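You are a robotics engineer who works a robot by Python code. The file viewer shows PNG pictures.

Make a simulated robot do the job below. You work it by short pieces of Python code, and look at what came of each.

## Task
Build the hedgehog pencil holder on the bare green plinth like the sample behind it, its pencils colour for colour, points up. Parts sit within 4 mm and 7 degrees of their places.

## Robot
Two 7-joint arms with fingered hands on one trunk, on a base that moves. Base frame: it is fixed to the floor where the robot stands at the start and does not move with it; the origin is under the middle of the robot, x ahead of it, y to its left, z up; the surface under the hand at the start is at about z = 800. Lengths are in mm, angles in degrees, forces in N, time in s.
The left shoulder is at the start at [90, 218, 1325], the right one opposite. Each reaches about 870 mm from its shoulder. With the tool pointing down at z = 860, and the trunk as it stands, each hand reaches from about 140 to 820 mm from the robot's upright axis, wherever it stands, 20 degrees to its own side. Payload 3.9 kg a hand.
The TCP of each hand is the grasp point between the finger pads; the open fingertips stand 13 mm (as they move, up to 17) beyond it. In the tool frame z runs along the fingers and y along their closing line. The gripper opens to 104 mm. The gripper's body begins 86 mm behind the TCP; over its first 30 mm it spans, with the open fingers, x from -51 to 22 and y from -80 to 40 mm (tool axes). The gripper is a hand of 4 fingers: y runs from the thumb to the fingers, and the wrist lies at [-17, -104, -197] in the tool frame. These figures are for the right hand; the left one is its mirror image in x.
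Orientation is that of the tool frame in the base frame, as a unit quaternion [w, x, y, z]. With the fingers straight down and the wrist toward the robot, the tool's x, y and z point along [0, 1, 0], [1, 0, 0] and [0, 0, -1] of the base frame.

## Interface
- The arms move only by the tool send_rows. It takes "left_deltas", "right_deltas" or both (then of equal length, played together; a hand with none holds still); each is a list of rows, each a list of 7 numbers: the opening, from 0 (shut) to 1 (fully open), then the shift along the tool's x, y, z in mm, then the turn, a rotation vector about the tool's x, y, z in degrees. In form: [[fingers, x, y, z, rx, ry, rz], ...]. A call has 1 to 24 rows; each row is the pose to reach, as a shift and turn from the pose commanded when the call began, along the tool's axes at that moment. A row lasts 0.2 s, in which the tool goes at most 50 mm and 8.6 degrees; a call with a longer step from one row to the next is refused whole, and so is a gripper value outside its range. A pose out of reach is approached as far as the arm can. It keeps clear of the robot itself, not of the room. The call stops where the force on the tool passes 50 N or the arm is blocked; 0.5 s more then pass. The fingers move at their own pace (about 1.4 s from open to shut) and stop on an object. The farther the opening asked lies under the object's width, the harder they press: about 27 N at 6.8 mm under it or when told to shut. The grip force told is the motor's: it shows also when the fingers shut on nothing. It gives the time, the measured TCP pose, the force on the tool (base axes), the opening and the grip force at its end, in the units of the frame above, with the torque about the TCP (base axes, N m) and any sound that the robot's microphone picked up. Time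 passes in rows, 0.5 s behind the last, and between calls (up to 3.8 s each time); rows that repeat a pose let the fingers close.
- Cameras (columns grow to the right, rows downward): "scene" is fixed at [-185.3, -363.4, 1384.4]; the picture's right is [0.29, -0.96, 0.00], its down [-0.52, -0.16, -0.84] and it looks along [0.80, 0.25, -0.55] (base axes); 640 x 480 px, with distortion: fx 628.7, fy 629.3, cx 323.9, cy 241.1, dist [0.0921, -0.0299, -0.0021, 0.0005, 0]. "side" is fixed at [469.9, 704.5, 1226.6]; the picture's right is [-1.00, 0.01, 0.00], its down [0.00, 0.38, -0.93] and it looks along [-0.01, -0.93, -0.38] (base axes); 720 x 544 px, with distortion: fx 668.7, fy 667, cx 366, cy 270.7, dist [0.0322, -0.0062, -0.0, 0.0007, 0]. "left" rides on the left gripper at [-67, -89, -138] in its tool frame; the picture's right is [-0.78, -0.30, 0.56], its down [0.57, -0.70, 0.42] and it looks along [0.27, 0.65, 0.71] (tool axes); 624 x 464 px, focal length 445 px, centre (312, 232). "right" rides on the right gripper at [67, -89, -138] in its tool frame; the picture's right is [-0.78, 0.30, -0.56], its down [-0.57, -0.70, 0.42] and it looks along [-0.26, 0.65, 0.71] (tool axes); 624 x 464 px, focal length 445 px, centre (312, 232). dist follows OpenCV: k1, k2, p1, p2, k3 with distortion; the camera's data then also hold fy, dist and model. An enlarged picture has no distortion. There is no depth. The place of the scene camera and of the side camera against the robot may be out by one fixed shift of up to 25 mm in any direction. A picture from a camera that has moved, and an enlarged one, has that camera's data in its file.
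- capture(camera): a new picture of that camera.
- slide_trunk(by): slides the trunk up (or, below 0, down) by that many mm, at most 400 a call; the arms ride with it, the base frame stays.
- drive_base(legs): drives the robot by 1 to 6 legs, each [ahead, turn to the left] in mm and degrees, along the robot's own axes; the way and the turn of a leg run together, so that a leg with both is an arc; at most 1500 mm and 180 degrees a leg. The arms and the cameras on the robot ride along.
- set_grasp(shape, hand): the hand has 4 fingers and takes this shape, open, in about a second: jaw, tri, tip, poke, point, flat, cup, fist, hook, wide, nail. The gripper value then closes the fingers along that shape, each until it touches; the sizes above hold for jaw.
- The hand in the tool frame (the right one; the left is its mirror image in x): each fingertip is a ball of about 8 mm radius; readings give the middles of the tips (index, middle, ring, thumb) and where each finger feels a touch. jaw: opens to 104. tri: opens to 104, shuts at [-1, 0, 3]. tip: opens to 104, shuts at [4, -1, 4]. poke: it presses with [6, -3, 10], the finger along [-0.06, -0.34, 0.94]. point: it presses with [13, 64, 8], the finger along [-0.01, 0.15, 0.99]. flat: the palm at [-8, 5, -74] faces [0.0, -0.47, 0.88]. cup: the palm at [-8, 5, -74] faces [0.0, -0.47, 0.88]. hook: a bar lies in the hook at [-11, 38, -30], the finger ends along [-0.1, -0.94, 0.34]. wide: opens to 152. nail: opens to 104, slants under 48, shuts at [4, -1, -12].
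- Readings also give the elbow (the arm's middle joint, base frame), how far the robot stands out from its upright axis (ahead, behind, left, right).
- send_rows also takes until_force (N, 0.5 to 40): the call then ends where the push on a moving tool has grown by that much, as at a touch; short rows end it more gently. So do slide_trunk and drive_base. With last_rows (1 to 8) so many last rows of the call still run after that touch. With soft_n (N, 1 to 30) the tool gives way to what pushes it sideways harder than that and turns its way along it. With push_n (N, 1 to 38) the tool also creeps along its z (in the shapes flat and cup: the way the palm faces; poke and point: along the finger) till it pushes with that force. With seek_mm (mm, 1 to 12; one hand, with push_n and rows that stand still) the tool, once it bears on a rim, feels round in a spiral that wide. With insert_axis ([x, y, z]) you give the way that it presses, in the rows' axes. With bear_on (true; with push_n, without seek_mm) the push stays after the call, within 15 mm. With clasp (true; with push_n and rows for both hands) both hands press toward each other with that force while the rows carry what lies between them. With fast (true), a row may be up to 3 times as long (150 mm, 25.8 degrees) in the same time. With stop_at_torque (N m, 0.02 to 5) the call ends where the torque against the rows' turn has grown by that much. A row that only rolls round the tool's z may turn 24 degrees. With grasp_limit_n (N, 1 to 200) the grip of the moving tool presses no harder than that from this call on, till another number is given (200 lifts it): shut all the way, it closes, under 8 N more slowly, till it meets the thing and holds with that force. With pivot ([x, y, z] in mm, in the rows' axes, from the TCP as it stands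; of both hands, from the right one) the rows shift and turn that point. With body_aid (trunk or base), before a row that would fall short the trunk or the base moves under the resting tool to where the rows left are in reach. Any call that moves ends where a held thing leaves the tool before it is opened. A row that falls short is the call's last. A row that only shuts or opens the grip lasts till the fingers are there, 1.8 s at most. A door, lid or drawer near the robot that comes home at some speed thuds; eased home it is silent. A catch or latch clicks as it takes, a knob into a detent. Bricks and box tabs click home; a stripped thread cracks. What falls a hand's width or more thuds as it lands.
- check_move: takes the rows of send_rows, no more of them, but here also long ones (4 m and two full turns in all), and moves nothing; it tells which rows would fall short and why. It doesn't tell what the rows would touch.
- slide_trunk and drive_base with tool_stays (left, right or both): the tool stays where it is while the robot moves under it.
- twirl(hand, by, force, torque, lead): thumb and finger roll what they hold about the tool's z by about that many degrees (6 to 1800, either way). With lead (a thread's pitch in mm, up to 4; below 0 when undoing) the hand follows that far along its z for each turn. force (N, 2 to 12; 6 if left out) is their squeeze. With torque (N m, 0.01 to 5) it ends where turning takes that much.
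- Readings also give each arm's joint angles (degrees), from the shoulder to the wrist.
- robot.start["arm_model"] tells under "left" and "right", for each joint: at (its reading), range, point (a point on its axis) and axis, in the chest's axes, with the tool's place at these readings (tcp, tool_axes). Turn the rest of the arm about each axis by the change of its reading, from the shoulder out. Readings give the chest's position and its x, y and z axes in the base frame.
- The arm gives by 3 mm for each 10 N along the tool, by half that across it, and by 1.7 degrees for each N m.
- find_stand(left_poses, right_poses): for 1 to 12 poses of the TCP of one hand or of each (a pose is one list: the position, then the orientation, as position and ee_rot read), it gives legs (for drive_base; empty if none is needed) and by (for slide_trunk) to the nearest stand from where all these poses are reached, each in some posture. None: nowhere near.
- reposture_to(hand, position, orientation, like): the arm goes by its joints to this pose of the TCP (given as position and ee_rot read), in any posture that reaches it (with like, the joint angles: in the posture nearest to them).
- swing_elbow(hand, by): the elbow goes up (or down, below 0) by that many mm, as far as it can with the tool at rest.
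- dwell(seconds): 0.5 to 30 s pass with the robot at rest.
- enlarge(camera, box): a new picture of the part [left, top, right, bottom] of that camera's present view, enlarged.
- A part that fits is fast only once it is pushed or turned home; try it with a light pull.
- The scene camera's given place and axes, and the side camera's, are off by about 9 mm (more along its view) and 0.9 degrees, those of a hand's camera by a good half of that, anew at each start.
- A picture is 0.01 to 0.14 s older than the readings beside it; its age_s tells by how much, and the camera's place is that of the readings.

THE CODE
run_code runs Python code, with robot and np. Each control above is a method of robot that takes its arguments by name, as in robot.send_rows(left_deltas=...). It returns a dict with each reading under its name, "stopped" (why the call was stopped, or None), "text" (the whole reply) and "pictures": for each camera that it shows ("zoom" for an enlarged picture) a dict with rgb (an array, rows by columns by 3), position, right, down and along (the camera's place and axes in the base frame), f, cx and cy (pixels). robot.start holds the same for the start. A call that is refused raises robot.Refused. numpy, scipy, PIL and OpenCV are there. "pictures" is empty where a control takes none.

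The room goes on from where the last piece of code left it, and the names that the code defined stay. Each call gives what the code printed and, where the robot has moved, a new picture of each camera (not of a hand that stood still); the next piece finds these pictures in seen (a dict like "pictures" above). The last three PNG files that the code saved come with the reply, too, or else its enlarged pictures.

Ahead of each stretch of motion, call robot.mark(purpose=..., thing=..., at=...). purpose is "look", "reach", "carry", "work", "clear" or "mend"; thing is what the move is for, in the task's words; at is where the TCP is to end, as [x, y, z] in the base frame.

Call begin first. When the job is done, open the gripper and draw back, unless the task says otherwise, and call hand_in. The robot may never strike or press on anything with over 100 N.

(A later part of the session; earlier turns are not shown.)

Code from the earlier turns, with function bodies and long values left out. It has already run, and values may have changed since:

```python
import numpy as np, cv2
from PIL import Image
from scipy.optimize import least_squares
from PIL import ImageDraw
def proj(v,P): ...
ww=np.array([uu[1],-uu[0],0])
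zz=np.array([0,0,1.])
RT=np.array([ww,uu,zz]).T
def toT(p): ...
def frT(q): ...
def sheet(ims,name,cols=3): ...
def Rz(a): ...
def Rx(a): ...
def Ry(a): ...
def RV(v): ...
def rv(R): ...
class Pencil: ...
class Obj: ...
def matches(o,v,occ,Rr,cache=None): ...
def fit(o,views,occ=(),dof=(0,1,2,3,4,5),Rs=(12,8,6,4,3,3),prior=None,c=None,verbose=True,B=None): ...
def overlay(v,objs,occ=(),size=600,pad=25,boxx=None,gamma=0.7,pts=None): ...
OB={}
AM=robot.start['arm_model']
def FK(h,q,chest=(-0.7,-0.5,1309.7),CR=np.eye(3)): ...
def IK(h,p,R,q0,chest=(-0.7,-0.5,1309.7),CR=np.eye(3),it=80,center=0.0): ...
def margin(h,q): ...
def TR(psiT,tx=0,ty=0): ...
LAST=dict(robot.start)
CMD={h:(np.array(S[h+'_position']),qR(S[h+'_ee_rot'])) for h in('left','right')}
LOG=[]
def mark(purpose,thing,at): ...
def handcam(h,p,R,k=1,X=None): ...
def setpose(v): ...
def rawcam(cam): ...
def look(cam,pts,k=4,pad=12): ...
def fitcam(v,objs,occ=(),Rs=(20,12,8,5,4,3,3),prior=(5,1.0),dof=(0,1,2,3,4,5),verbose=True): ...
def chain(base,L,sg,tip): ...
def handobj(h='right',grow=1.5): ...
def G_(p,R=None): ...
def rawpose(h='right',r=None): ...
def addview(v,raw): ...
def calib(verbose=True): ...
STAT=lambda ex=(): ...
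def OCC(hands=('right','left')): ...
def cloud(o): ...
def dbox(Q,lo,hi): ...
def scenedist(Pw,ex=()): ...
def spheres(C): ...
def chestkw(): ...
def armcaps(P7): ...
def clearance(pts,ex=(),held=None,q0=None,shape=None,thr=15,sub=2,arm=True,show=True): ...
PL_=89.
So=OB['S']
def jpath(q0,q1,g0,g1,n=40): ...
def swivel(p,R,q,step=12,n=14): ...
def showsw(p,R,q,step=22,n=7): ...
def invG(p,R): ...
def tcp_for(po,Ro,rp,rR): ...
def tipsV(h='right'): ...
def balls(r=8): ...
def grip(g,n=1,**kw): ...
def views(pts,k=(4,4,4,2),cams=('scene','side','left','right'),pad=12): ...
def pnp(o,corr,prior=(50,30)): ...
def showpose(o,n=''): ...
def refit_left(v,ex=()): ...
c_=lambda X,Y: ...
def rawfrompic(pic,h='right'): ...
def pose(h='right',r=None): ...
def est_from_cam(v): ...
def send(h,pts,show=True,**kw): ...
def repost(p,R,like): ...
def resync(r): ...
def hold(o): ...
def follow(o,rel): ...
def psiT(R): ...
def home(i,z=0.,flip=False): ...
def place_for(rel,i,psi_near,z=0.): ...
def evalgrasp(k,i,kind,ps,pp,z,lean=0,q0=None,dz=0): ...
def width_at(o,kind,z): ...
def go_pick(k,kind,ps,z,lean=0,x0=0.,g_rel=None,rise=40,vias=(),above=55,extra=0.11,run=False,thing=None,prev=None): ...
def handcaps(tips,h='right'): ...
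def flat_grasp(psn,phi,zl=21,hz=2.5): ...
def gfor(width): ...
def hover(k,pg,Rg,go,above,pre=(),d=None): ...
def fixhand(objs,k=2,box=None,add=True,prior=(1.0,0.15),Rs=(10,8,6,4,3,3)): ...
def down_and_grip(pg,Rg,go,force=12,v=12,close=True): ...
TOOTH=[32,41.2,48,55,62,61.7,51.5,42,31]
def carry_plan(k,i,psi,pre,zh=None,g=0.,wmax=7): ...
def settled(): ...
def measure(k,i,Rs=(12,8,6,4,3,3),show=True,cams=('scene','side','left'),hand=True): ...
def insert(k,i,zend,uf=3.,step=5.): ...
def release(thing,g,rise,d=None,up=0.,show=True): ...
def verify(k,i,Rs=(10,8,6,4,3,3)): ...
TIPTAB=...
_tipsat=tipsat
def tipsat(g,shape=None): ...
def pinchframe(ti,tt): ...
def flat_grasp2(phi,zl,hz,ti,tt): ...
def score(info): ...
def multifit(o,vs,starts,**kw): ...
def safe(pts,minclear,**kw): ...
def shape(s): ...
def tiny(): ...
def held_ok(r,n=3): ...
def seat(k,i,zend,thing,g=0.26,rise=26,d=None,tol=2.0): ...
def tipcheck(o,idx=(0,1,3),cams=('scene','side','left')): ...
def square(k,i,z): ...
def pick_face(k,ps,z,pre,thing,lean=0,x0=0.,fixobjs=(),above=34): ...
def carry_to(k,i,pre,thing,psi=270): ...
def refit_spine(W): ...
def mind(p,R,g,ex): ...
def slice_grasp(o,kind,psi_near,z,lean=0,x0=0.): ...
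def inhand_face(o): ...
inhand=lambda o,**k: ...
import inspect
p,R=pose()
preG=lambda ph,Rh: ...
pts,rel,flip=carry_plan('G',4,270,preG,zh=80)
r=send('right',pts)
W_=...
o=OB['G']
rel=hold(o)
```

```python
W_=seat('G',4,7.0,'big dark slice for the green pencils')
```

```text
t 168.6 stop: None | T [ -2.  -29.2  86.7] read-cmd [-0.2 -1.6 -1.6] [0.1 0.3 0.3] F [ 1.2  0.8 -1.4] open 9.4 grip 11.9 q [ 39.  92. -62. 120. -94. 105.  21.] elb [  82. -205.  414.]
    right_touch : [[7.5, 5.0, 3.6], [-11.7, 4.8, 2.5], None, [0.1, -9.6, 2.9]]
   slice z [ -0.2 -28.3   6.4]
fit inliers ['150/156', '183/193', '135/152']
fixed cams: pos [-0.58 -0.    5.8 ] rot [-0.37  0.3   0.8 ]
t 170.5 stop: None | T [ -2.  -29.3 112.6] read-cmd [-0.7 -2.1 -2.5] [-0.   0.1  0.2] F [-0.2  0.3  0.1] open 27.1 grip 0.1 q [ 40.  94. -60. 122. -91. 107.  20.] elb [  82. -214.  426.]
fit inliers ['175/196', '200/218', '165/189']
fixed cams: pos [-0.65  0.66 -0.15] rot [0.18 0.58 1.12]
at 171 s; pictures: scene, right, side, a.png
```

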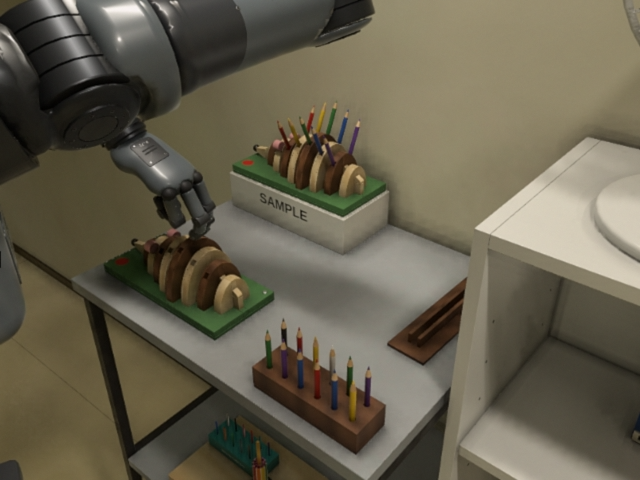

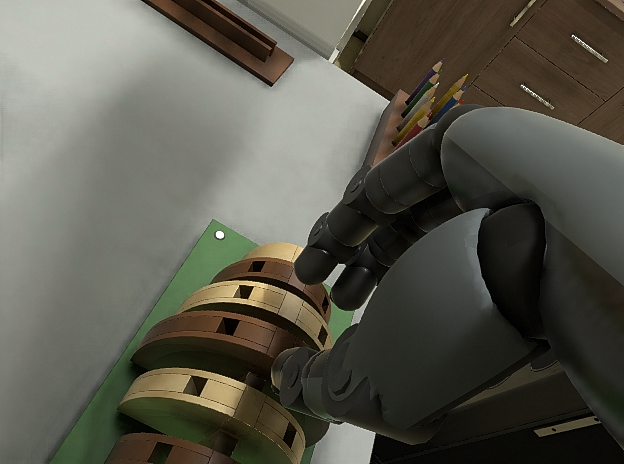

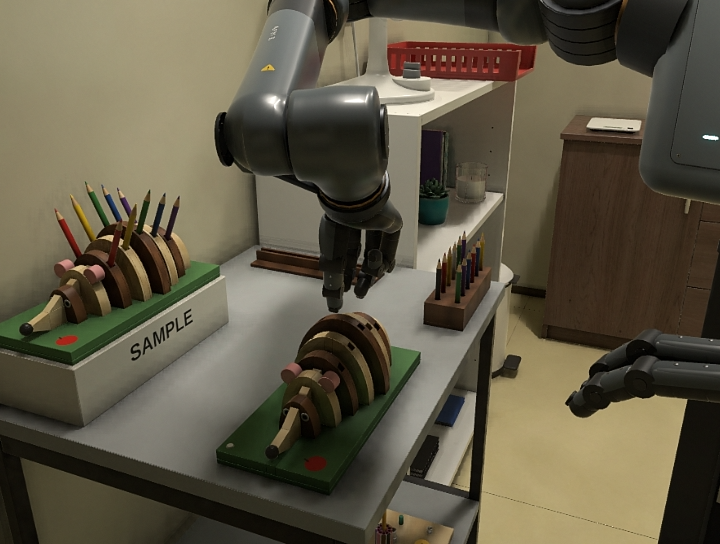

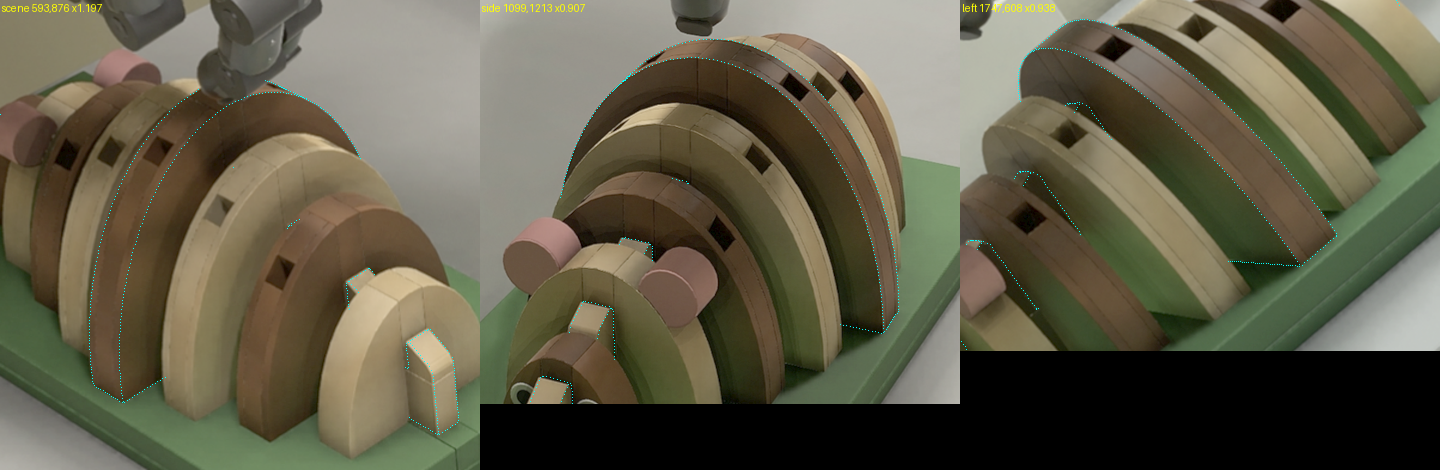

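```python
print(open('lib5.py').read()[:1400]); print('#####')
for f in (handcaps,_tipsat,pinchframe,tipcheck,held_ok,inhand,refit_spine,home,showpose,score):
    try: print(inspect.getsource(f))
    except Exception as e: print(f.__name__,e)
print(TIPTAB); print(PL_); print(OB['n0'].parts[0].__dict__)
for l in LOG:
    pass
print([ (l.get('right_opening'),l.get('right_fingertips')) for l in LOG[::4] if 'right_fingertips' in l])
print(np.array(AM['right']['range']))
```

```text
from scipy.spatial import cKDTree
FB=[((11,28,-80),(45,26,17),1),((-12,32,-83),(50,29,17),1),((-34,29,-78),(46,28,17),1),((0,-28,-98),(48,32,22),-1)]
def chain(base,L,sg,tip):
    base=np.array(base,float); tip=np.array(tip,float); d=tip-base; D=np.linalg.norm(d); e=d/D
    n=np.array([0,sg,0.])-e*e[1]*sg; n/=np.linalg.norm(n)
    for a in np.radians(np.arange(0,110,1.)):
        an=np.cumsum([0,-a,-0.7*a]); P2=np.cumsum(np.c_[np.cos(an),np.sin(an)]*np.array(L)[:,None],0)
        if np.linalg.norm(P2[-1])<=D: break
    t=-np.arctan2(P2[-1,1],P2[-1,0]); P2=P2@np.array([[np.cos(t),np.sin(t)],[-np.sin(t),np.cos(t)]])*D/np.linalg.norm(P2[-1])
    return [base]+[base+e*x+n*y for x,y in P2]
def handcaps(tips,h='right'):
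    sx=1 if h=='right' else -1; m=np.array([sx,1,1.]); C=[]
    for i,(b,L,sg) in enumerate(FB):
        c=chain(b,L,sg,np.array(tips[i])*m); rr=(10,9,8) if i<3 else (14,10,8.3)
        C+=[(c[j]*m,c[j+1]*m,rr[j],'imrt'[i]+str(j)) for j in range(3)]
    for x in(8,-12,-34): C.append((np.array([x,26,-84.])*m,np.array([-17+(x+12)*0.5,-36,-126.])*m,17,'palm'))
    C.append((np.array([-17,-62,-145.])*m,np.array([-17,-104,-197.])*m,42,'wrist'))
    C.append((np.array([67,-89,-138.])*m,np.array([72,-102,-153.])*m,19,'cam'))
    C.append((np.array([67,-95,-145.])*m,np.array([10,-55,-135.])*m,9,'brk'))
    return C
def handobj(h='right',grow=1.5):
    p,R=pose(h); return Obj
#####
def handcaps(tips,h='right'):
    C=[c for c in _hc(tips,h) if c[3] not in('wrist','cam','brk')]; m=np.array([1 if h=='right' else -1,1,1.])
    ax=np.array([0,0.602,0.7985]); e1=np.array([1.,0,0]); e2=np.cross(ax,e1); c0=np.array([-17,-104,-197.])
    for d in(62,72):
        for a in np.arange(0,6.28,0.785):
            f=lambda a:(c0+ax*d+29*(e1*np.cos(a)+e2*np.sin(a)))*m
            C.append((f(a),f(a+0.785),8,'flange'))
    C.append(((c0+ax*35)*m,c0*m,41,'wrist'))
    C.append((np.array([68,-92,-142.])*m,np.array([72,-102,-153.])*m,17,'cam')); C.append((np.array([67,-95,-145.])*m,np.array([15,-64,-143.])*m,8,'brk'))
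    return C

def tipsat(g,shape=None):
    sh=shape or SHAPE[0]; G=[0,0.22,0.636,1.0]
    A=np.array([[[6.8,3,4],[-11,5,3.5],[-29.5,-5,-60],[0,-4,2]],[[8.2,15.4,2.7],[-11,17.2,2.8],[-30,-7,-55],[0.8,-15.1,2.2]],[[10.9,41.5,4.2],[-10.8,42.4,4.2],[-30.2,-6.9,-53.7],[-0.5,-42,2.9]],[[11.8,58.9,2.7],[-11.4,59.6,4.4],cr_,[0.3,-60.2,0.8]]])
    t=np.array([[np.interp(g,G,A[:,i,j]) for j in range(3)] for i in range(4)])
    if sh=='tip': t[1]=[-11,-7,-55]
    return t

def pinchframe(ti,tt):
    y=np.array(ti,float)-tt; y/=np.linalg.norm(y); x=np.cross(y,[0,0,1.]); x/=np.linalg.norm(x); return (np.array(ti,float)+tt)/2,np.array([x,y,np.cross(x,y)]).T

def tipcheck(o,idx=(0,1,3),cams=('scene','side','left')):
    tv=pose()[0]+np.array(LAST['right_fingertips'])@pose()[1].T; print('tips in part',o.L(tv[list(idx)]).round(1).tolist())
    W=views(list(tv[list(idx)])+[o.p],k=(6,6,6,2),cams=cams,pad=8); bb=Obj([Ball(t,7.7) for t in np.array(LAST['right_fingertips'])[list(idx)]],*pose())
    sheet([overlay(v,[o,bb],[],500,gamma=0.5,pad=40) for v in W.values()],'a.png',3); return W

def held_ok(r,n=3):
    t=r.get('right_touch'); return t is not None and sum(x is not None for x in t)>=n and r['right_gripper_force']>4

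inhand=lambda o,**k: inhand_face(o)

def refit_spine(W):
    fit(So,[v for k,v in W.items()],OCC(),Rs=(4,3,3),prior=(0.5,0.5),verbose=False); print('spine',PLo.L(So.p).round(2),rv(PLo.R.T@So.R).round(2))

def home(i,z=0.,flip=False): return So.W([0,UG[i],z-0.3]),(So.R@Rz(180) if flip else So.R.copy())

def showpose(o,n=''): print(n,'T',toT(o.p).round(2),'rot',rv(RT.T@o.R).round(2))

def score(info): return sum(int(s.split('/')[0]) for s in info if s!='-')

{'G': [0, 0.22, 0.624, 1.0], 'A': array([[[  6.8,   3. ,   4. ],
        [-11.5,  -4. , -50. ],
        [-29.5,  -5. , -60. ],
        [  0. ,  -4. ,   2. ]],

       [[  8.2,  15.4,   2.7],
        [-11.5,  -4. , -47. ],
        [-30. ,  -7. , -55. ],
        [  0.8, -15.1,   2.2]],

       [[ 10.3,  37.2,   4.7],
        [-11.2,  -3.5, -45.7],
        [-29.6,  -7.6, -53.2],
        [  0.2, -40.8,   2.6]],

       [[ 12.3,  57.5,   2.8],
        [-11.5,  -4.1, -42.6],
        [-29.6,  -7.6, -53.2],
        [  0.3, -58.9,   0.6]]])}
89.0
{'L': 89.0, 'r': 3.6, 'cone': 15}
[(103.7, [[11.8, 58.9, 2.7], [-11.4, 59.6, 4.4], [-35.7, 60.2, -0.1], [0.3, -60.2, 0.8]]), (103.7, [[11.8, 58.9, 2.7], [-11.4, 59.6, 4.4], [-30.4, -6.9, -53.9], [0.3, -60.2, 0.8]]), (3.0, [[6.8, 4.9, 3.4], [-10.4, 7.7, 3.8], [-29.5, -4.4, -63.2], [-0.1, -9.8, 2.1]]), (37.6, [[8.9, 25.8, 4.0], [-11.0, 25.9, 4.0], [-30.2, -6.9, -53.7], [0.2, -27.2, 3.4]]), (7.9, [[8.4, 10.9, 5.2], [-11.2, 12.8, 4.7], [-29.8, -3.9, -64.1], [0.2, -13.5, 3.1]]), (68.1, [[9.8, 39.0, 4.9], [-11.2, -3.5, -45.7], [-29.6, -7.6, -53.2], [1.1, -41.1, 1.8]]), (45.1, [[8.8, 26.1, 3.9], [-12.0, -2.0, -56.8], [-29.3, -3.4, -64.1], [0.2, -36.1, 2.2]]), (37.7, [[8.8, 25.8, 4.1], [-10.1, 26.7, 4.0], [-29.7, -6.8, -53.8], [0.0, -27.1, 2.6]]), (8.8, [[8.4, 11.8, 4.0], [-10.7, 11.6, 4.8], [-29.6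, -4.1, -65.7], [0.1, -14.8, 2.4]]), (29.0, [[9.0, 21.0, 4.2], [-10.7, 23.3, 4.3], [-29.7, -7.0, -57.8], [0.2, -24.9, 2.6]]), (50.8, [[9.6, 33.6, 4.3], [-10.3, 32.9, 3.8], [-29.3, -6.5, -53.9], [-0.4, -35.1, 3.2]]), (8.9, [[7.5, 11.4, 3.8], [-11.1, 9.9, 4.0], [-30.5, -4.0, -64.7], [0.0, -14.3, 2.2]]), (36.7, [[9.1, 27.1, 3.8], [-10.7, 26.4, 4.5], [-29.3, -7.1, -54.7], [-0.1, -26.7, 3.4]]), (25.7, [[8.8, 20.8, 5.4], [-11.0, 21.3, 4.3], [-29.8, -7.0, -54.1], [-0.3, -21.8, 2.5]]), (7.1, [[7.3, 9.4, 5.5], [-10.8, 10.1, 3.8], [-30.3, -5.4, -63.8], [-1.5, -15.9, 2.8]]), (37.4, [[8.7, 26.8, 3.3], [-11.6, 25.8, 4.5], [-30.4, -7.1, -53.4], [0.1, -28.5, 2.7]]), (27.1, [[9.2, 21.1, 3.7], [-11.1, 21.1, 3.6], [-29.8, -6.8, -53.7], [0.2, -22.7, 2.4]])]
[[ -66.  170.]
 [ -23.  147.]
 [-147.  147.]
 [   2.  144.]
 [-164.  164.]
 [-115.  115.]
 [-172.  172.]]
at 171 s; pictures: none, as the robot has not moved
```

```python
reg=[So.W([w,u,z]) for w in(-60,60) for u in(-115,80) for z in(0,85)]
W0=views(reg,k=(6,6,5,3)); occ=OCC()
fitcam(W0['left'],STAT(),occ,Rs=(4,3,3),prior=(0.3,0.05))
fitcam(W0['right'],settled(),occ,Rs=(10,8,6,4,3,3),prior=(1,0.15)); est_from_cam(W0['right']); CMD['right']=pose()
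for k in ('D2','L1','G','L2','D1'):
    o=OB[k]; fit(o,W0.values(),occ,Rs=(4,3,3),prior=(1,1)); print(k,toT(o.p).round(2),rv(RT.T@o.R@(Rz(180) if (o.R[:,0]@ww)<0 else np.eye(3))).round(2),o.a,o.b,[np.round(l[0],2).tolist() for l in o.lines[:2]])
ims=[overlay(v,[OB[k] for k in('D2','L1','G','L2','D1')],occ,900,gamma=0.6,pad=10) for v in W0.values()]
sheet(ims,'a.png',2)
```

```text
cam left inl 1984/4703 dp [-0.21 -1.66 -0.24] dR [ 0.1  -0.08  0.1 ]
cam right inl 641/881 dp [-0.19 -1.37 -0.83] dR [0.31 0.39 0.17]
fit inliers ['70/95', '126/136', '113/156', '44/48']
D2 [-0.41 22.3   0.6 ] [0.02 0.3  0.67] 39 62 []
fit inliers ['118/128', '145/191', '167/179', '196/204']
L1 [-0.21 -2.81  0.65] [-0.06  0.37 -0.17] 47 72 []
fit inliers ['179/196', '186/217', '164/190', '155/166']
G [ -0.43 -27.73   0.56] [0.1  0.25 0.94] 55 82 []
fit inliers ['163/195', '63/67', '136/144', '129/131']
L2 [  0.02 -52.67   0.53] [0.23 0.31 0.31] 47 72 []
fit inliers ['146/156', '49/50', '106/111', '83/88']
D1 [ -0.09 -77.63   0.53] [0.27 0.29 0.61] 39 62 []
at 171 s; pictures: a.png
```

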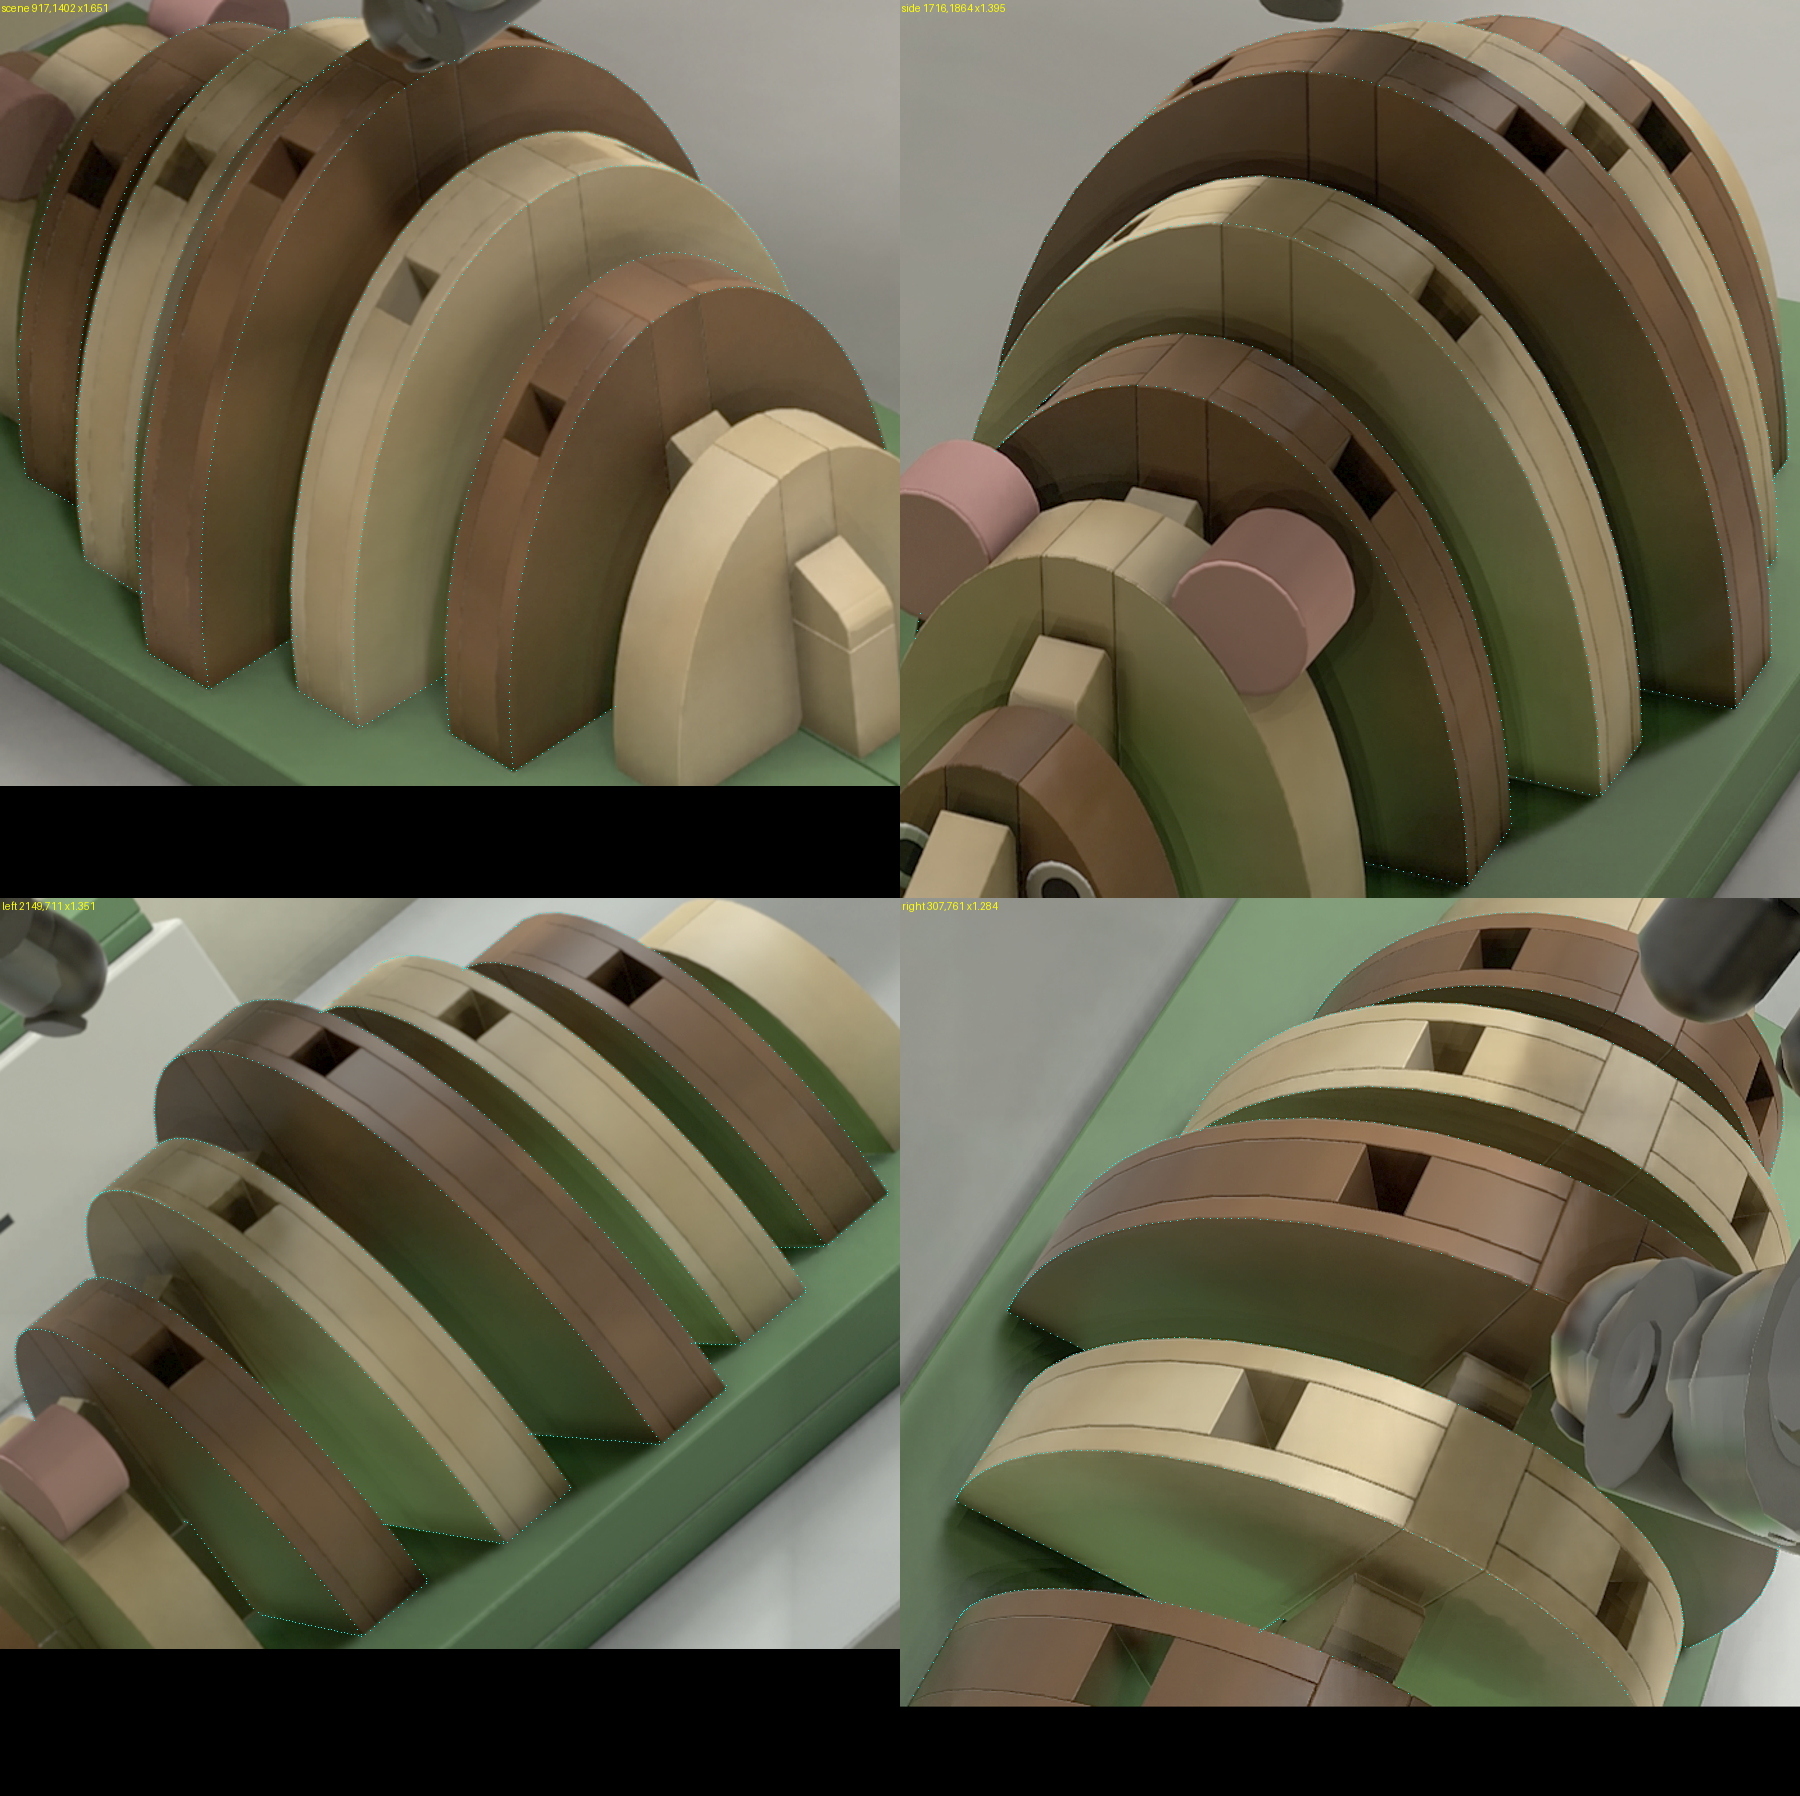

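```python
from scipy.optimize import brentq
TH=np.radians(24.)
def hole_pt(o,sx,e1,y,c=0.):
    # point of the mouth: e1 outward from the nominal axis
    a=np.array([np.sin(TH),np.cos(TH)]); e=np.array([np.cos(TH),-np.sin(TH)]); t0=np.array([47.6,o.b+47.])+e*(e1+c)
    f=lambda s:((t0[0]-s*a[0])/o.a)**2+((t0[1]-s*a[1])/o.b)**2-1
    s=brentq(f,30,85); q=t0-s*a; return np.array([sx*q[0],y,q[1]])
def hole_lines(o,sx,c=0.,h1=4.,h2=4.):
    cs=[hole_pt(o,sx,e1,y,c) for e1,y in[(-h1,-h2),(0,-h2),(h1,-h2),(h1,h2),(0,h2),(-h1,h2)]]
    return [(cs[i]+[0,0,0.08],cs[(i+1)%6]+[0,0,0.08]) for i in range(6)]
SL=['D2','L1','G','L2','D1']
def hole_obj(o,sx,**k): return Obj([],o.p,o.R,hole_lines(o,sx,**k),rad=1)
occ=OCC(); res_={}
for k in SL:
    o=OB[k]
    for sx in(-1,1):
        x=np.array([0,4,4.,0]); 
        for Rr in(6,4,3):
            ho=hole_obj(o,sx,c=x[0],h1=x[1],h2=x[2]); rows=[];rhs=[];ws=[]
            for v in W0.values():
                Q,T_=ho.samples(v,occ,ds=0.7)
                if len(Q)<12: continue
                m=matches(ho,v,occ,Rr,(Q,T_)); uv=proj(v,o.W(Q)); d=((m[1]-uv)*m[2]).sum(1)
                # which edge
                along=np.abs(T_[:,1])>0.9; cen=hole_pt(o,sx,0,0,x[0]); tan=hole_pt(o,sx,0.5,0,x[0])-hole_pt(o,sx,-0.5,0,x[0])
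                J1=((proj(v,o.W(Q+tan))-uv)*m[2]).sum(1); J2=((proj(v,o.W(Q+[0,1,0]))-uv)*m[2]).sum(1)
                s1=np.sign((Q-cen)@tan); s2=np.sign(Q[:,1])
                rows.append(np.c_[J1*along,J1*along*s1,J2*(~along)*s2,J2*(~along)]); rhs.append(d); ws.append(m[3])
            A=np.concatenate(rows); b_=np.concatenate(rhs); w_=np.sqrt(np.concatenate(ws))
            s=least_squares(lambda y:(A@y-b_)*w_,np.zeros(4),loss='cauchy',f_scale=0.8); x[:3]+=s.x[:3]; x[3]=s.x[3]
        side='far' if (o.R[:,0]@ww)*sx>0 else 'near'
        print(k,side,'c,h1,h2,dy',x.round(2),len(b_),'mouth',hole_pt(o,sx,0,0,x[0]).round(2))
ims=[overlay(v,[hole_obj(OB[k],sx) for k in SL for sx in(-1,1)],occ,950,gamma=0.6,pad=20) for v in W0.values()]
sheet(ims,'a.png',2)
```

```text
D2 near c,h1,h2,dy [0.57 4.02 3.98 0.03] 138 mouth [-22.32   0.    50.84]
D2 far c,h1,h2,dy [ 0.17  4.    3.93 -0.16] 76 mouth [22.03  0.   51.16]
L1 near c,h1,h2,dy [0.73 3.93 4.01 0.01] 168 mouth [-23.27   0.    62.55]
L1 far c,h1,h2,dy [ 0.09  4.05  4.07 -0.01] 88 mouth [22.76  0.   63.  ]
G near c,h1,h2,dy [0.49 4.05 3.97 0.1 ] 126 mouth [-23.66   0.    74.02]
G far c,h1,h2,dy [0.24 4.04 4.04 0.04] 115 mouth [23.45  0.   74.17]
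L2 near c,h1,h2,dy [0.55 4.02 3.98 0.09] 163 mouth [-23.12   0.    62.68]
L2 far c,h1,h2,dy [0.14 4.03 4.05 0.05] 88 mouth [22.8   0.   62.96]
D1 near c,h1,h2,dy [0.49 4.   4.   0.07] 181 mouth [-22.27   0.    50.9 ]
D1 far c,h1,h2,dy [ 0.19  3.96  3.98 -0.02] 79 mouth [22.05  0.   51.14]
at 171 s; pictures: a.png
```

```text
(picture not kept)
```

```python
HC=0.37
for k in SL:
    o=OB[k]; o.lines=hole_lines(o,-1,HC)+hole_lines(o,1,HC); fit(o,W0.values(),occ,Rs=(3,3,3),prior=(1,1),verbose=False); print(k,toT(o.p).round(2),rv(RT.T@o.R@(Rz(180) if (o.R[:,0]@ww)<0 else np.eye(3))).round(2))
def handover(v,size=800,names=None,gamma=0.5,tips=None):
    p,R=pose(); C=[c for c in handcaps(tips if tips is not None else LAST['right_fingertips']) if c[3][0] in 'imrt' and len(c[3])==2]
    Pw=np.array([p+R@c[j] for c in C for j in(0,1)]); uv=proj(v,Pw); bx=np.r_[uv.min(0)-90,uv.max(0)+90]; x0,y0,x1,y1=[int(b) for b in bx]; s=size/max(x1-x0,y1-y0)
    im=Image.fromarray(v['rgb']).crop((x0,y0,x1,y1)).resize((int((x1-x0)*s),int((y1-y0)*s)),Image.BICUBIC); im=Image.fromarray((255*(np.array(im)/255.)**gamma).astype(np.uint8)); d=ImageDraw.Draw(im)
    col=dict(i=(255,60,60),m=(0,255,0),r=(80,120,255),t=(255,255,0))
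    for a,b,r,n in C:
        A,B=(proj(v,[p+R@a,p+R@b])-[x0,y0])*s; rr=r*v['f']/((p+R@b-v['p'])@v['R'][:,2])*s
        d.line([tuple(A),tuple(B)],fill=col[n[0]]); d.ellipse([B[0]-rr,B[1]-rr,B[0]+rr,B[1]+rr],outline=col[n[0]])
    return im
p,R=pose(); hp=[p+R@np.array([x,y,z]) for x in(-50,30) for y in(-70,70) for z in(-110,15)]
Wh=views(hp,k=(5,5,3,2),cams=('scene','side','left')); sheet([handover(v,650) for v in Wh.values()],'a.png',3)
print(LAST['right_fingertips'])
```

```text
D2 [-0.39 22.28  0.61] [-0.01  0.09  0.59]
L1 [-0.15 -2.81  0.6 ] [-0.05  0.15 -0.17]
G [ -0.4  -27.72   0.57] [0.09 0.16 0.94]
L2 [  0.06 -52.69   0.52] [0.2  0.17 0.28]
D1 [ -0.05 -77.66   0.52] [0.24 0.15 0.56]
[[9.2, 21.1, 3.7], [-11.1, 21.1, 3.6], [-29.8, -6.8, -53.7], [0.2, -22.7, 2.4]]
at 171 s; pictures: a.png
```

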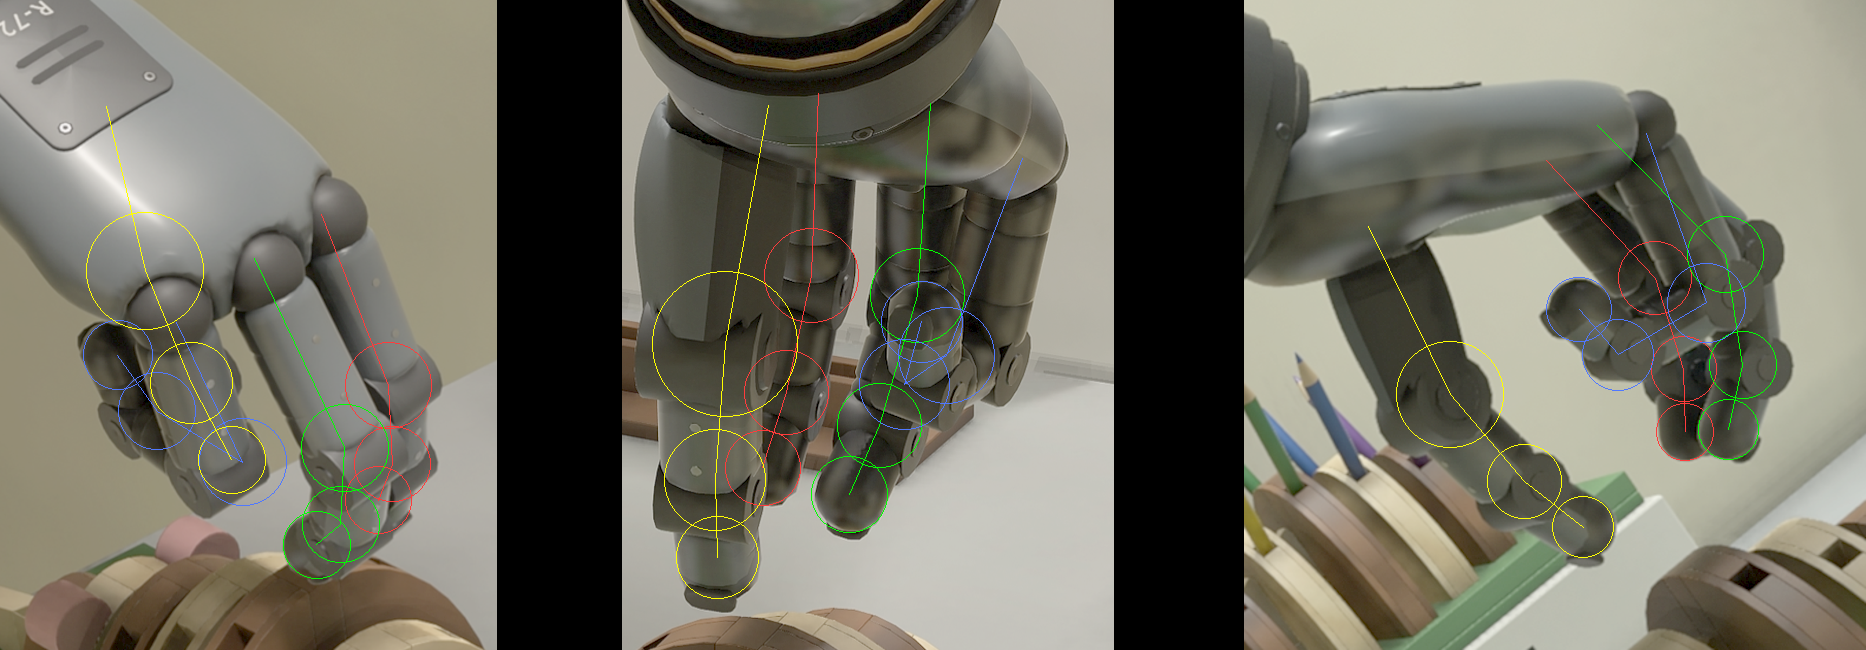

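```python
COLS=dict(D2='red',L1='yellow',G='green',L2='blue',D1='purple')
def holeframe(k,side):
    # side +1 far, -1 near ; returns mouth centre, frame [e1 outward, e2, axis outward]
    o=OB[k]; sx=side*np.sign(o.R[:,0]@ww); m=o.W(hole_pt(o,sx,0,0,HC)); a=o.R@np.array([sx*np.sin(TH),0,np.cos(TH)]); e1=o.R@np.array([sx*np.cos(TH),0,-np.sin(TH)])
    return m,np.array([e1,np.cross(a,e1),a]).T
def seat_depth(k):
    o=OB[k]; q=hole_pt(o,1,0,0,0.); return PL_-np.hypot(47.6-q[0],o.b+47-q[2])
print({k:round(seat_depth(k),1) for k in SL})
for k in SL:
    for side in(1,-1):
        m,H=holeframe(k,side); OB['h'+k+('f' if side>0 else 'n')]=Obj([Pencil(PL_,3.6,15)],m-H[:,2]*seat_depth(k),H,rad=100)
HP={k:OB.pop(k) for k in list(OB) if k[0]=='h'}
GZ=68.   # pinch height over the butt
PM=np.array([4.,0,3.]) # pinch middle in the tool frame
def handon(o_p,axis,psi,gz=GZ,ty=0.,tx=0.):
    # tool with z against the pencil's axis, heading psi
    R0=TR(psi); z0=R0[:,2]; z1=-np.asarray(axis); c=np.cross(z0,z1); s=np.linalg.norm(c)
    R=(RV(c/s*np.degrees(np.arctan2(s,z0@z1))) if s>1e-9 else np.eye(3))@R0@Rx(tx)@Ry(ty)
    return o_p+np.asarray(axis)*gz-R@PM,R
qn=np.array([20,95,-65,90,-55,85,50.])
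for k in('D2','G','D1'):
    for side in 'fn':
        o=HP['h'+k+side]
        for psi in(150,180,205,225):
            p,R=handon(o.p,o.R[:,2],psi); print(k,side,psi,end=' ')
            clearance([(p+o.R[:,2]*45,R,0.2),(p,R,0.2)],q0=qn,shape='tip',thr=28,ex=('D2','L1','G','L2','D1','S','E'))
tiny()
```

```text
{'D2': np.float64(25.8), 'L1': np.float64(27.8), 'G': np.float64(29.1), 'L2': np.float64(27.8), 'D1': np.float64(25.8)}
D2 f 150 clear: [(-4.0, 'SM_ng', 'fore', 1), (1.6, 'SM_ny', 'fore', 1), (16.1, 'SM_nb', 'fore', 1), (18.4, 'SM_nr', 'fore', 1)] margin 35 q [ 16. 100. -61.  90. -15.  75.  61.] elbT [  70. -259.  427.]
D2 f 180 clear: [(10.8, 'SM_nr', 'fore', 1), (17.2, 'SM_ny', 'fore', 1), (22.0, 'SM_ng', 'cam', 1), (23.6, 'SM_nb', 'cam', 1)] margin 17 q [ 24.  90. -59.  80. -30.  93.  46.] elbT [  78. -230.  387.]
D2 f 205 clear: [(5.3, 'SM_ny', 'cam', 1), (13.6, 'SM_nr', 'cam', 1), (19.0, 'SM_ng', 'cam', 1)] margin 6 q [ 29.  85. -58.  77. -44. 104.  30.] elbT [  81. -207.  372.]
D2 f 225 clear: [(18.9, 'SM_nr', 'cam', 1)] margin 1 q [ 33.  83. -58.  78. -54. 109.  16.] elbT [  82. -195.  370.]
D2 n 150 clear: [] margin 4 q [  2. 125. -37. 133. -65.  25. 108.] elbT [  27. -257.  548.]
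D2 n 180 clear: [] margin 14 q [ 27. 106. -51. 126. -76.  59.  94.] elbT [  65. -253.  465.]
D2 n 205 clear: [] margin 19 q [ 35.  93. -54. 121. -82.  81.  81.] elbT [  80. -216.  417.]
D2 n 225 clear: [] margin 16 q [ 39.  85. -57. 118. -87.  95.  71.] elbT [  84. -184.  388.]
G f 150 clear: [(17.9, 'SM_ng', 'fore', 1), (18.9, 'SM_nb', 'fore', 1)] margin 32 q [ 12. 111. -65.  97.  -8.  76.  52.] elbT [  56. -272.  477.]
G f 180 clear: [(10.6, 'SM_ng', 'fore', 1), (15.8, 'SM_ny', 'fore', 1)] margin 18 q [ 18. 101. -61.  88. -26.  92.  39.] elbT [  70. -257.  435.]
G f 205 clear: [(11.9, 'SM_nb', 'cam', 1), (13.2, 'SM_ng', 'cam', 1)] margin 8 q [ 24.  96. -59.  86. -40. 102.  25.] elbT [  76. -242.  417.]
G f 225 clear: [(11.9, 'SM_ny', 'cam', 1), (18.8, 'SM_ng', 'cam', 1), (25.6, 'SM_nr', 'cam', 1)] margin 3 q [ 27.  95. -57.  88. -50. 107.  12.] elbT [  78. -233.  413.]
G n 150 clear: [] margin -1 q [ 107.  144. -136.  140.  -92.   56.  104.] elbT [ -31. -393.  429.]
G n 180 clear: [] margin 4 q [ 20. 125. -51. 135. -63.  48.  82.] elbT [  22. -276.  546.]
G n 205 clear: [] margin 9 q [ 29. 109. -51. 130. -76.  73.  76.] elbT [  60. -257.  479.]
G n 225 clear: [] margin 12 q [ 34.  98. -53. 128. -83.  90.  69.] elbT [  76. -230.  436.]
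D1 f 150 clear: [(18.3, 'SM_np_', 'fore', 1)] margin 28 q [  7. 114. -69.  98.  -5.  76.  42.] elbT [  50. -277.  489.]
D1 f 180 clear: [(-2.6, 'SM_nb', 'fore', 1), (-1.2, 'SM_ng', 'fore', 1), (10.0, 'SM_np_', 'fore', 1), (22.4, 'SM_ny', 'fore', 1)] margin 20 q [ 12. 106. -64.  91. -24.  90.  30.] elbT [  63. -269.  454.]
D1 f 205 clear: [(7.3, 'SM_ng', 'fore', 1), (13.6, 'SM_np_', 'cam', 1), (14.3, 'SM_ny', 'fore', 1), (23.8, 'SM_nb', 'fore', 1)] margin 12 q [ 17. 102. -62.  90. -38.  98.  17.] elbT [  68. -260.  440.]
D1 f 225 clear: [(4.3, 'SM_nb', 'cam', 1), (13.5, 'SM_ng', 'cam', 1), (17.9, 'SM_np_', 'cam', 1)] margin 9 q [ 20. 102. -60.  92. -49. 101.   5.] elbT [  70. -255.  438.]
D1 n 150 clear: [] margin -1 q [  76.  146. -122.  143.  -82.   39.   90.] elbT [ -58. -396.  505.]
D1 n 180 clear: [] margin 0 q [  91.  133. -127.  138.  -86.   61.   81.] elbT [  -2. -360.  477.]
D1 n 205 clear: [] margin 3 q [ 21. 119. -54. 136. -75.  62.  71.] elbT [  38. -274.  521.]
D1 n 225 clear: [] margin 5 q [ 27. 107. -55. 134. -85.  80.  66.] elbT [  62. -257.  471.]
at 171 s; pictures: a.png
```

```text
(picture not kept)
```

```python
def track(poses,q0,kw,n=6):
    q=np.array(q0,float); out=[]; prev=FK('right',q,**kw)[:2]
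    for p,R in poses:
        m=int(max(np.linalg.norm(p-prev[0])/30,np.linalg.norm(rv(prev[1].T@R))/8,1)); worst=999
        for t in np.arange(1,m+1)/m:
            q,e,P7=IK('right',prev[0]+(p-prev[0])*t,prev[1]@RV(t*rv(prev[1].T@R)),q,center=0.05,it=14,**kw); worst=min(worst,margin('right',q) if e<3 else -e)
        prev=(p,R); out.append((q.copy(),worst,P7))
    return out
kw0=chestkw()
for h,back in((0,0),(100,0),(200,0),(100,120),(100,220)):
    kw=dict(chest=kw0['chest']+zz*h-back*np.array([.7071,.7071,0]),CR=kw0['CR']); print('--- trunk +',h,'back',back)
    q0=track([pose()],LAST['right_joint angles'],kw)[0][0]
    for k,side,psi in(('D2','f',350),('G','f',350),('D1','f',350),('D2','n',350),('D1','n',350),('D2','n',195),('D1','n',195)):
        o=HP['h'+k+side]; p,R=handon(o.p,o.R[:,2],psi); r_=track([(p+o.R[:,2]*60,R),(p,R)],q0,kw)
        print(k,side,psi,[round(x[1]) for x in r_],r_[-1][0].round(0),toT(r_[-1][2][3]).round(0))
    for k,psi in(('n0',225),('n0',315),('n5',225),('n5',315),('f5',315),('n2',360)):
        o=OB[k]; p,R=handon(o.p,zz,psi); r_=track([(p+zz*110,R),(p,R)],q0,kw)
        print(k,psi,[round(x[1]) for x in r_],r_[-1][0].round(0),toT(r_[-1][2][3]).round(0))
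tiny()
```

```text
--- trunk + 0 back 0
D2 f 350 [10, 22] [ 40. 113. -65. 122. -96.  67. -76.] [  51. -268.  497.]
G f 350 [11, 15] [ 41. 127. -70. 129. -91.  60. -82.] [  13. -302.  542.]
D1 f 350 [5, 12] [ 39. 134. -78. 132. -94.  50. -85.] [ -11. -316.  561.]
D2 n 350 [1, 11] [ 101.   52. -130.  133. -114.  103.    3.] [  6.  19. 489.]
D1 n 350 [-47, -13] [ 137.  -23. -147.  142.  -80.   36.   38.] [-369.   67.  503.]
D2 n 195 [11, 21] [ 43. 100. -65. 123. -78.  70.  86.] [  75. -227.  447.]
D1 n 195 [-3, 3] [ 32. 123. -68. 137. -73.  55.  73.] [  25. -289.  532.]
n0 225 [-61, -31] [  38.  135. -105.  137.  -77.   60.   16.] [ -17. -328.  557.]
n0 315 [-177, -144] [ -66.  147.   11.  144. -119.   62.   24.] [  28. -102.  520.]
n5 225 [-122, -65] [   3.  141. -104.  133.  -64.   34.  -16.] [ -24. -275.  600.]
n5 315 [-180, -130] [  41.  147. -137.  144. -164.   46.  -20.] [ -77. -363.  578.]
f5 315 [-184, -110] [  38.  147. -132.  144. -164.   45.  -18.] [ -74. -355.  585.]
n2 360 [-334, -708] [ -66.  147.   21.  144. -158.  105.   54.] [ 26. -98. 522.]
--- trunk + 100 back 0
D2 f 350 [19, 30] [  40.   99.  -76.  114. -108.   60.  -69.] [  75. -233.  539.]
G f 350 [19, 23] [  36.  111.  -75.  121. -106.   55.  -71.] [  57. -266.  580.]
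D1 f 350 [16, 21] [  29.  115.  -78.  123. -111.   46.  -70.] [  48. -277.  595.]
D2 n 350 [5, 13] [  83.   43. -129.  119. -123.  102.    7.] [ -3.  41. 496.]
D1 n 350 [2, 8] [  79.   41. -138.  128. -127.  103.   23.] [ -1.  35. 469.]
D2 n 195 [20, 30] [ 38.  88. -71. 114. -89.  63.  86.] [  83. -200.  490.]
D1 n 195 [8, 13] [ 26. 104. -72. 126. -89.  50.  81.] [  67. -258.  550.]
n0 225 [5, 10] [ 13. 111. -87. 123. -78.  47.  24.] [  54. -282.  572.]
n0 315 [-230, -107] [ -50.   87.  -20.  142. -157.   88.   -8.] [  20. -366.  494.]
n5 225 [3, 13] [  1. 116. -99. 120. -72.  29.   1.] [  41. -291.  597.]
n5 315 [-244, -49] [ -66.  103.  -25.  138. -164.   68.    9.] [  37. -327.  555.]
f5 315 [-162, -36] [ -66.  106.  -25.  136. -164.   64.   11.] [  43. -312.  563.]
n2 360 [-623, -865] [ -66.  120.  -13.  144. -164.   64.  -16.] [  56. -244.  588.]
--- trunk + 200 back 0
D2 f 350 [28, 44] [  41.   85.  -86.  100. -116.   52.  -64.] [  83. -191.  578.]
G f 350 [29, 35] [  37.   94.  -85.  109. -117.   49.  -63.] [  79. -226.  610.]
D1 f 350 [28, 34] [  31.   96.  -87.  110. -123.   43.  -60.] [  76. -242.  614.]
D2 n 350 [11, 18] [  69.   33. -129.  100. -129.   97.    6.] [-26.  41. 513.]
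D1 n 350 [7, 11] [  64.   35. -136.  109. -134.  100.   19.] [-15.  18. 489.]
D2 n 195 [29, 45] [ 32.  75. -75.  99. -95.  56.  84.] [  74. -177.  525.]
D1 n 195 [21, 27] [ 22.  87. -76. 111. -99.  46.  83.] [  76. -235.  566.]
n0 225 [19, 25] [  8.  91. -85. 105. -82.  45.  26.] [  66. -273.  572.]
n0 315 [0, 7] [  29.   75. -110.  122. -152.   77.   19.] [  70. -206.  514.]
n5 225 [21, 29] [ -4.  95. -92. 102. -75.  30.   7.] [  57. -301.  594.]
n5 315 [-26, -35] [  35.   64. -141.  117. -164.   69.   47.] [  59. -171.  481.]
f5 315 [-14, -25] [  39.   66. -145.  116. -164.   64.   46.] [  65. -165.  497.]
n2 360 [-80, -71] [  42.   42. -147.  117. -164.   92.   27.] [  7. -85. 424.]
--- trunk + 100 back 120
D2 f 350 [16, 50] [  58.   83.  -86.   91. -100.   65.  -78.] [  39. -262.  507.]
G f 350 [16, 43] [  55.   93.  -85.  101. -100.   63.  -78.] [  36. -307.  534.]
D1 f 350 [17, 39] [  49.   99.  -85.  105. -103.   57.  -77.] [  31. -335.  543.]
D2 n 350 [11, 19] [  86.   44. -124.  102. -123.   96.  -13.] [-46. -71. 513.]
D1 n 350 [9, 13] [  83.   52. -129.  118. -129.   99.   -1.] [ -19. -102.  510.]
D2 n 195 [16, 47] [ 54.  73. -81.  89. -80.  68.  78.] [  33. -229.  469.]
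D1 n 195 [17, 33] [ 45.  89. -79. 107. -82.  61.  77.] [  38. -307.  505.]
n0 225 [16, 22] [ 30. 101. -86. 112. -72.  63.  28.] [  26. -364.  532.]
n0 315 [0, -55] [ -66.  147.   11.  131. -109.   52.    7.] [ -17. -213.  620.]
n5 225 [9, 17] [ 19. 113. -96. 117. -72.  48.  12.] [   3. -397.  584.]
n5 315 [-61, -27] [ -54.  101.  -17.  137. -150.   75.   -3.] [  -3. -432.  545.]
f5 315 [-42, -7] [ -58.  107.  -12.  134. -146.   69.   -3.] [   3. -411.  562.]
n2 360 [-507, -101] [  70.   74. -147.  140. -164.   85.    2.] [  34. -226.  500.]
--- trunk + 100 back 220
D2 f 350 [17, 49] [ 65.  67. -90.  65. -93.  66. -88.] [ -16. -275.  482.]
G f 350 [17, 49] [ 64.  78. -90.  78. -94.  66. -86.] [  -3. -323.  508.]
D1 f 350 [17, 54] [ 60.  84. -90.  86. -96.  61. -84.] [   1. -358.  514.]
D2 n 350 [14, 25] [  86.   40. -121.   82. -121.   90.  -28.] [-100. -149.  505.]
D1 n 350 [14, 19] [  85.   51. -125.  103. -127.   93.  -16.] [ -63. -187.  518.]
D2 n 195 [15, 42] [ 63.  58. -86.  63. -73.  73.  67.] [ -33. -243.  454.]
D1 n 195 [16, 46] [ 57.  76. -85.  86. -76.  67.  71.] [  -3. -328.  483.]
n0 225 [15, 37] [ 44.  89. -90.  97. -67.  72.  27.] [  -0. -404.  499.]
n0 315 [10, 14] [  58.   84. -102.  120. -120.   84.   -8.] [   1. -366.  504.]
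n5 225 [15, 26] [ 33. 105. -95. 109. -69.  61.  17.] [ -18. -467.  552.]
n5 315 [-3, 4] [ -38.   92.  -15.  131. -140.   85.  -19.] [ -41. -535.  500.]
f5 315 [0, 4] [  29.  105.  -88.  129. -134.   73.  -11.] [ -17. -465.  548.]
n2 360 [-60, -30] [  72.   94. -133.  137. -161.   73.  -24.] [  -3. -403.  547.]
at 171 s; pictures: a.png
```

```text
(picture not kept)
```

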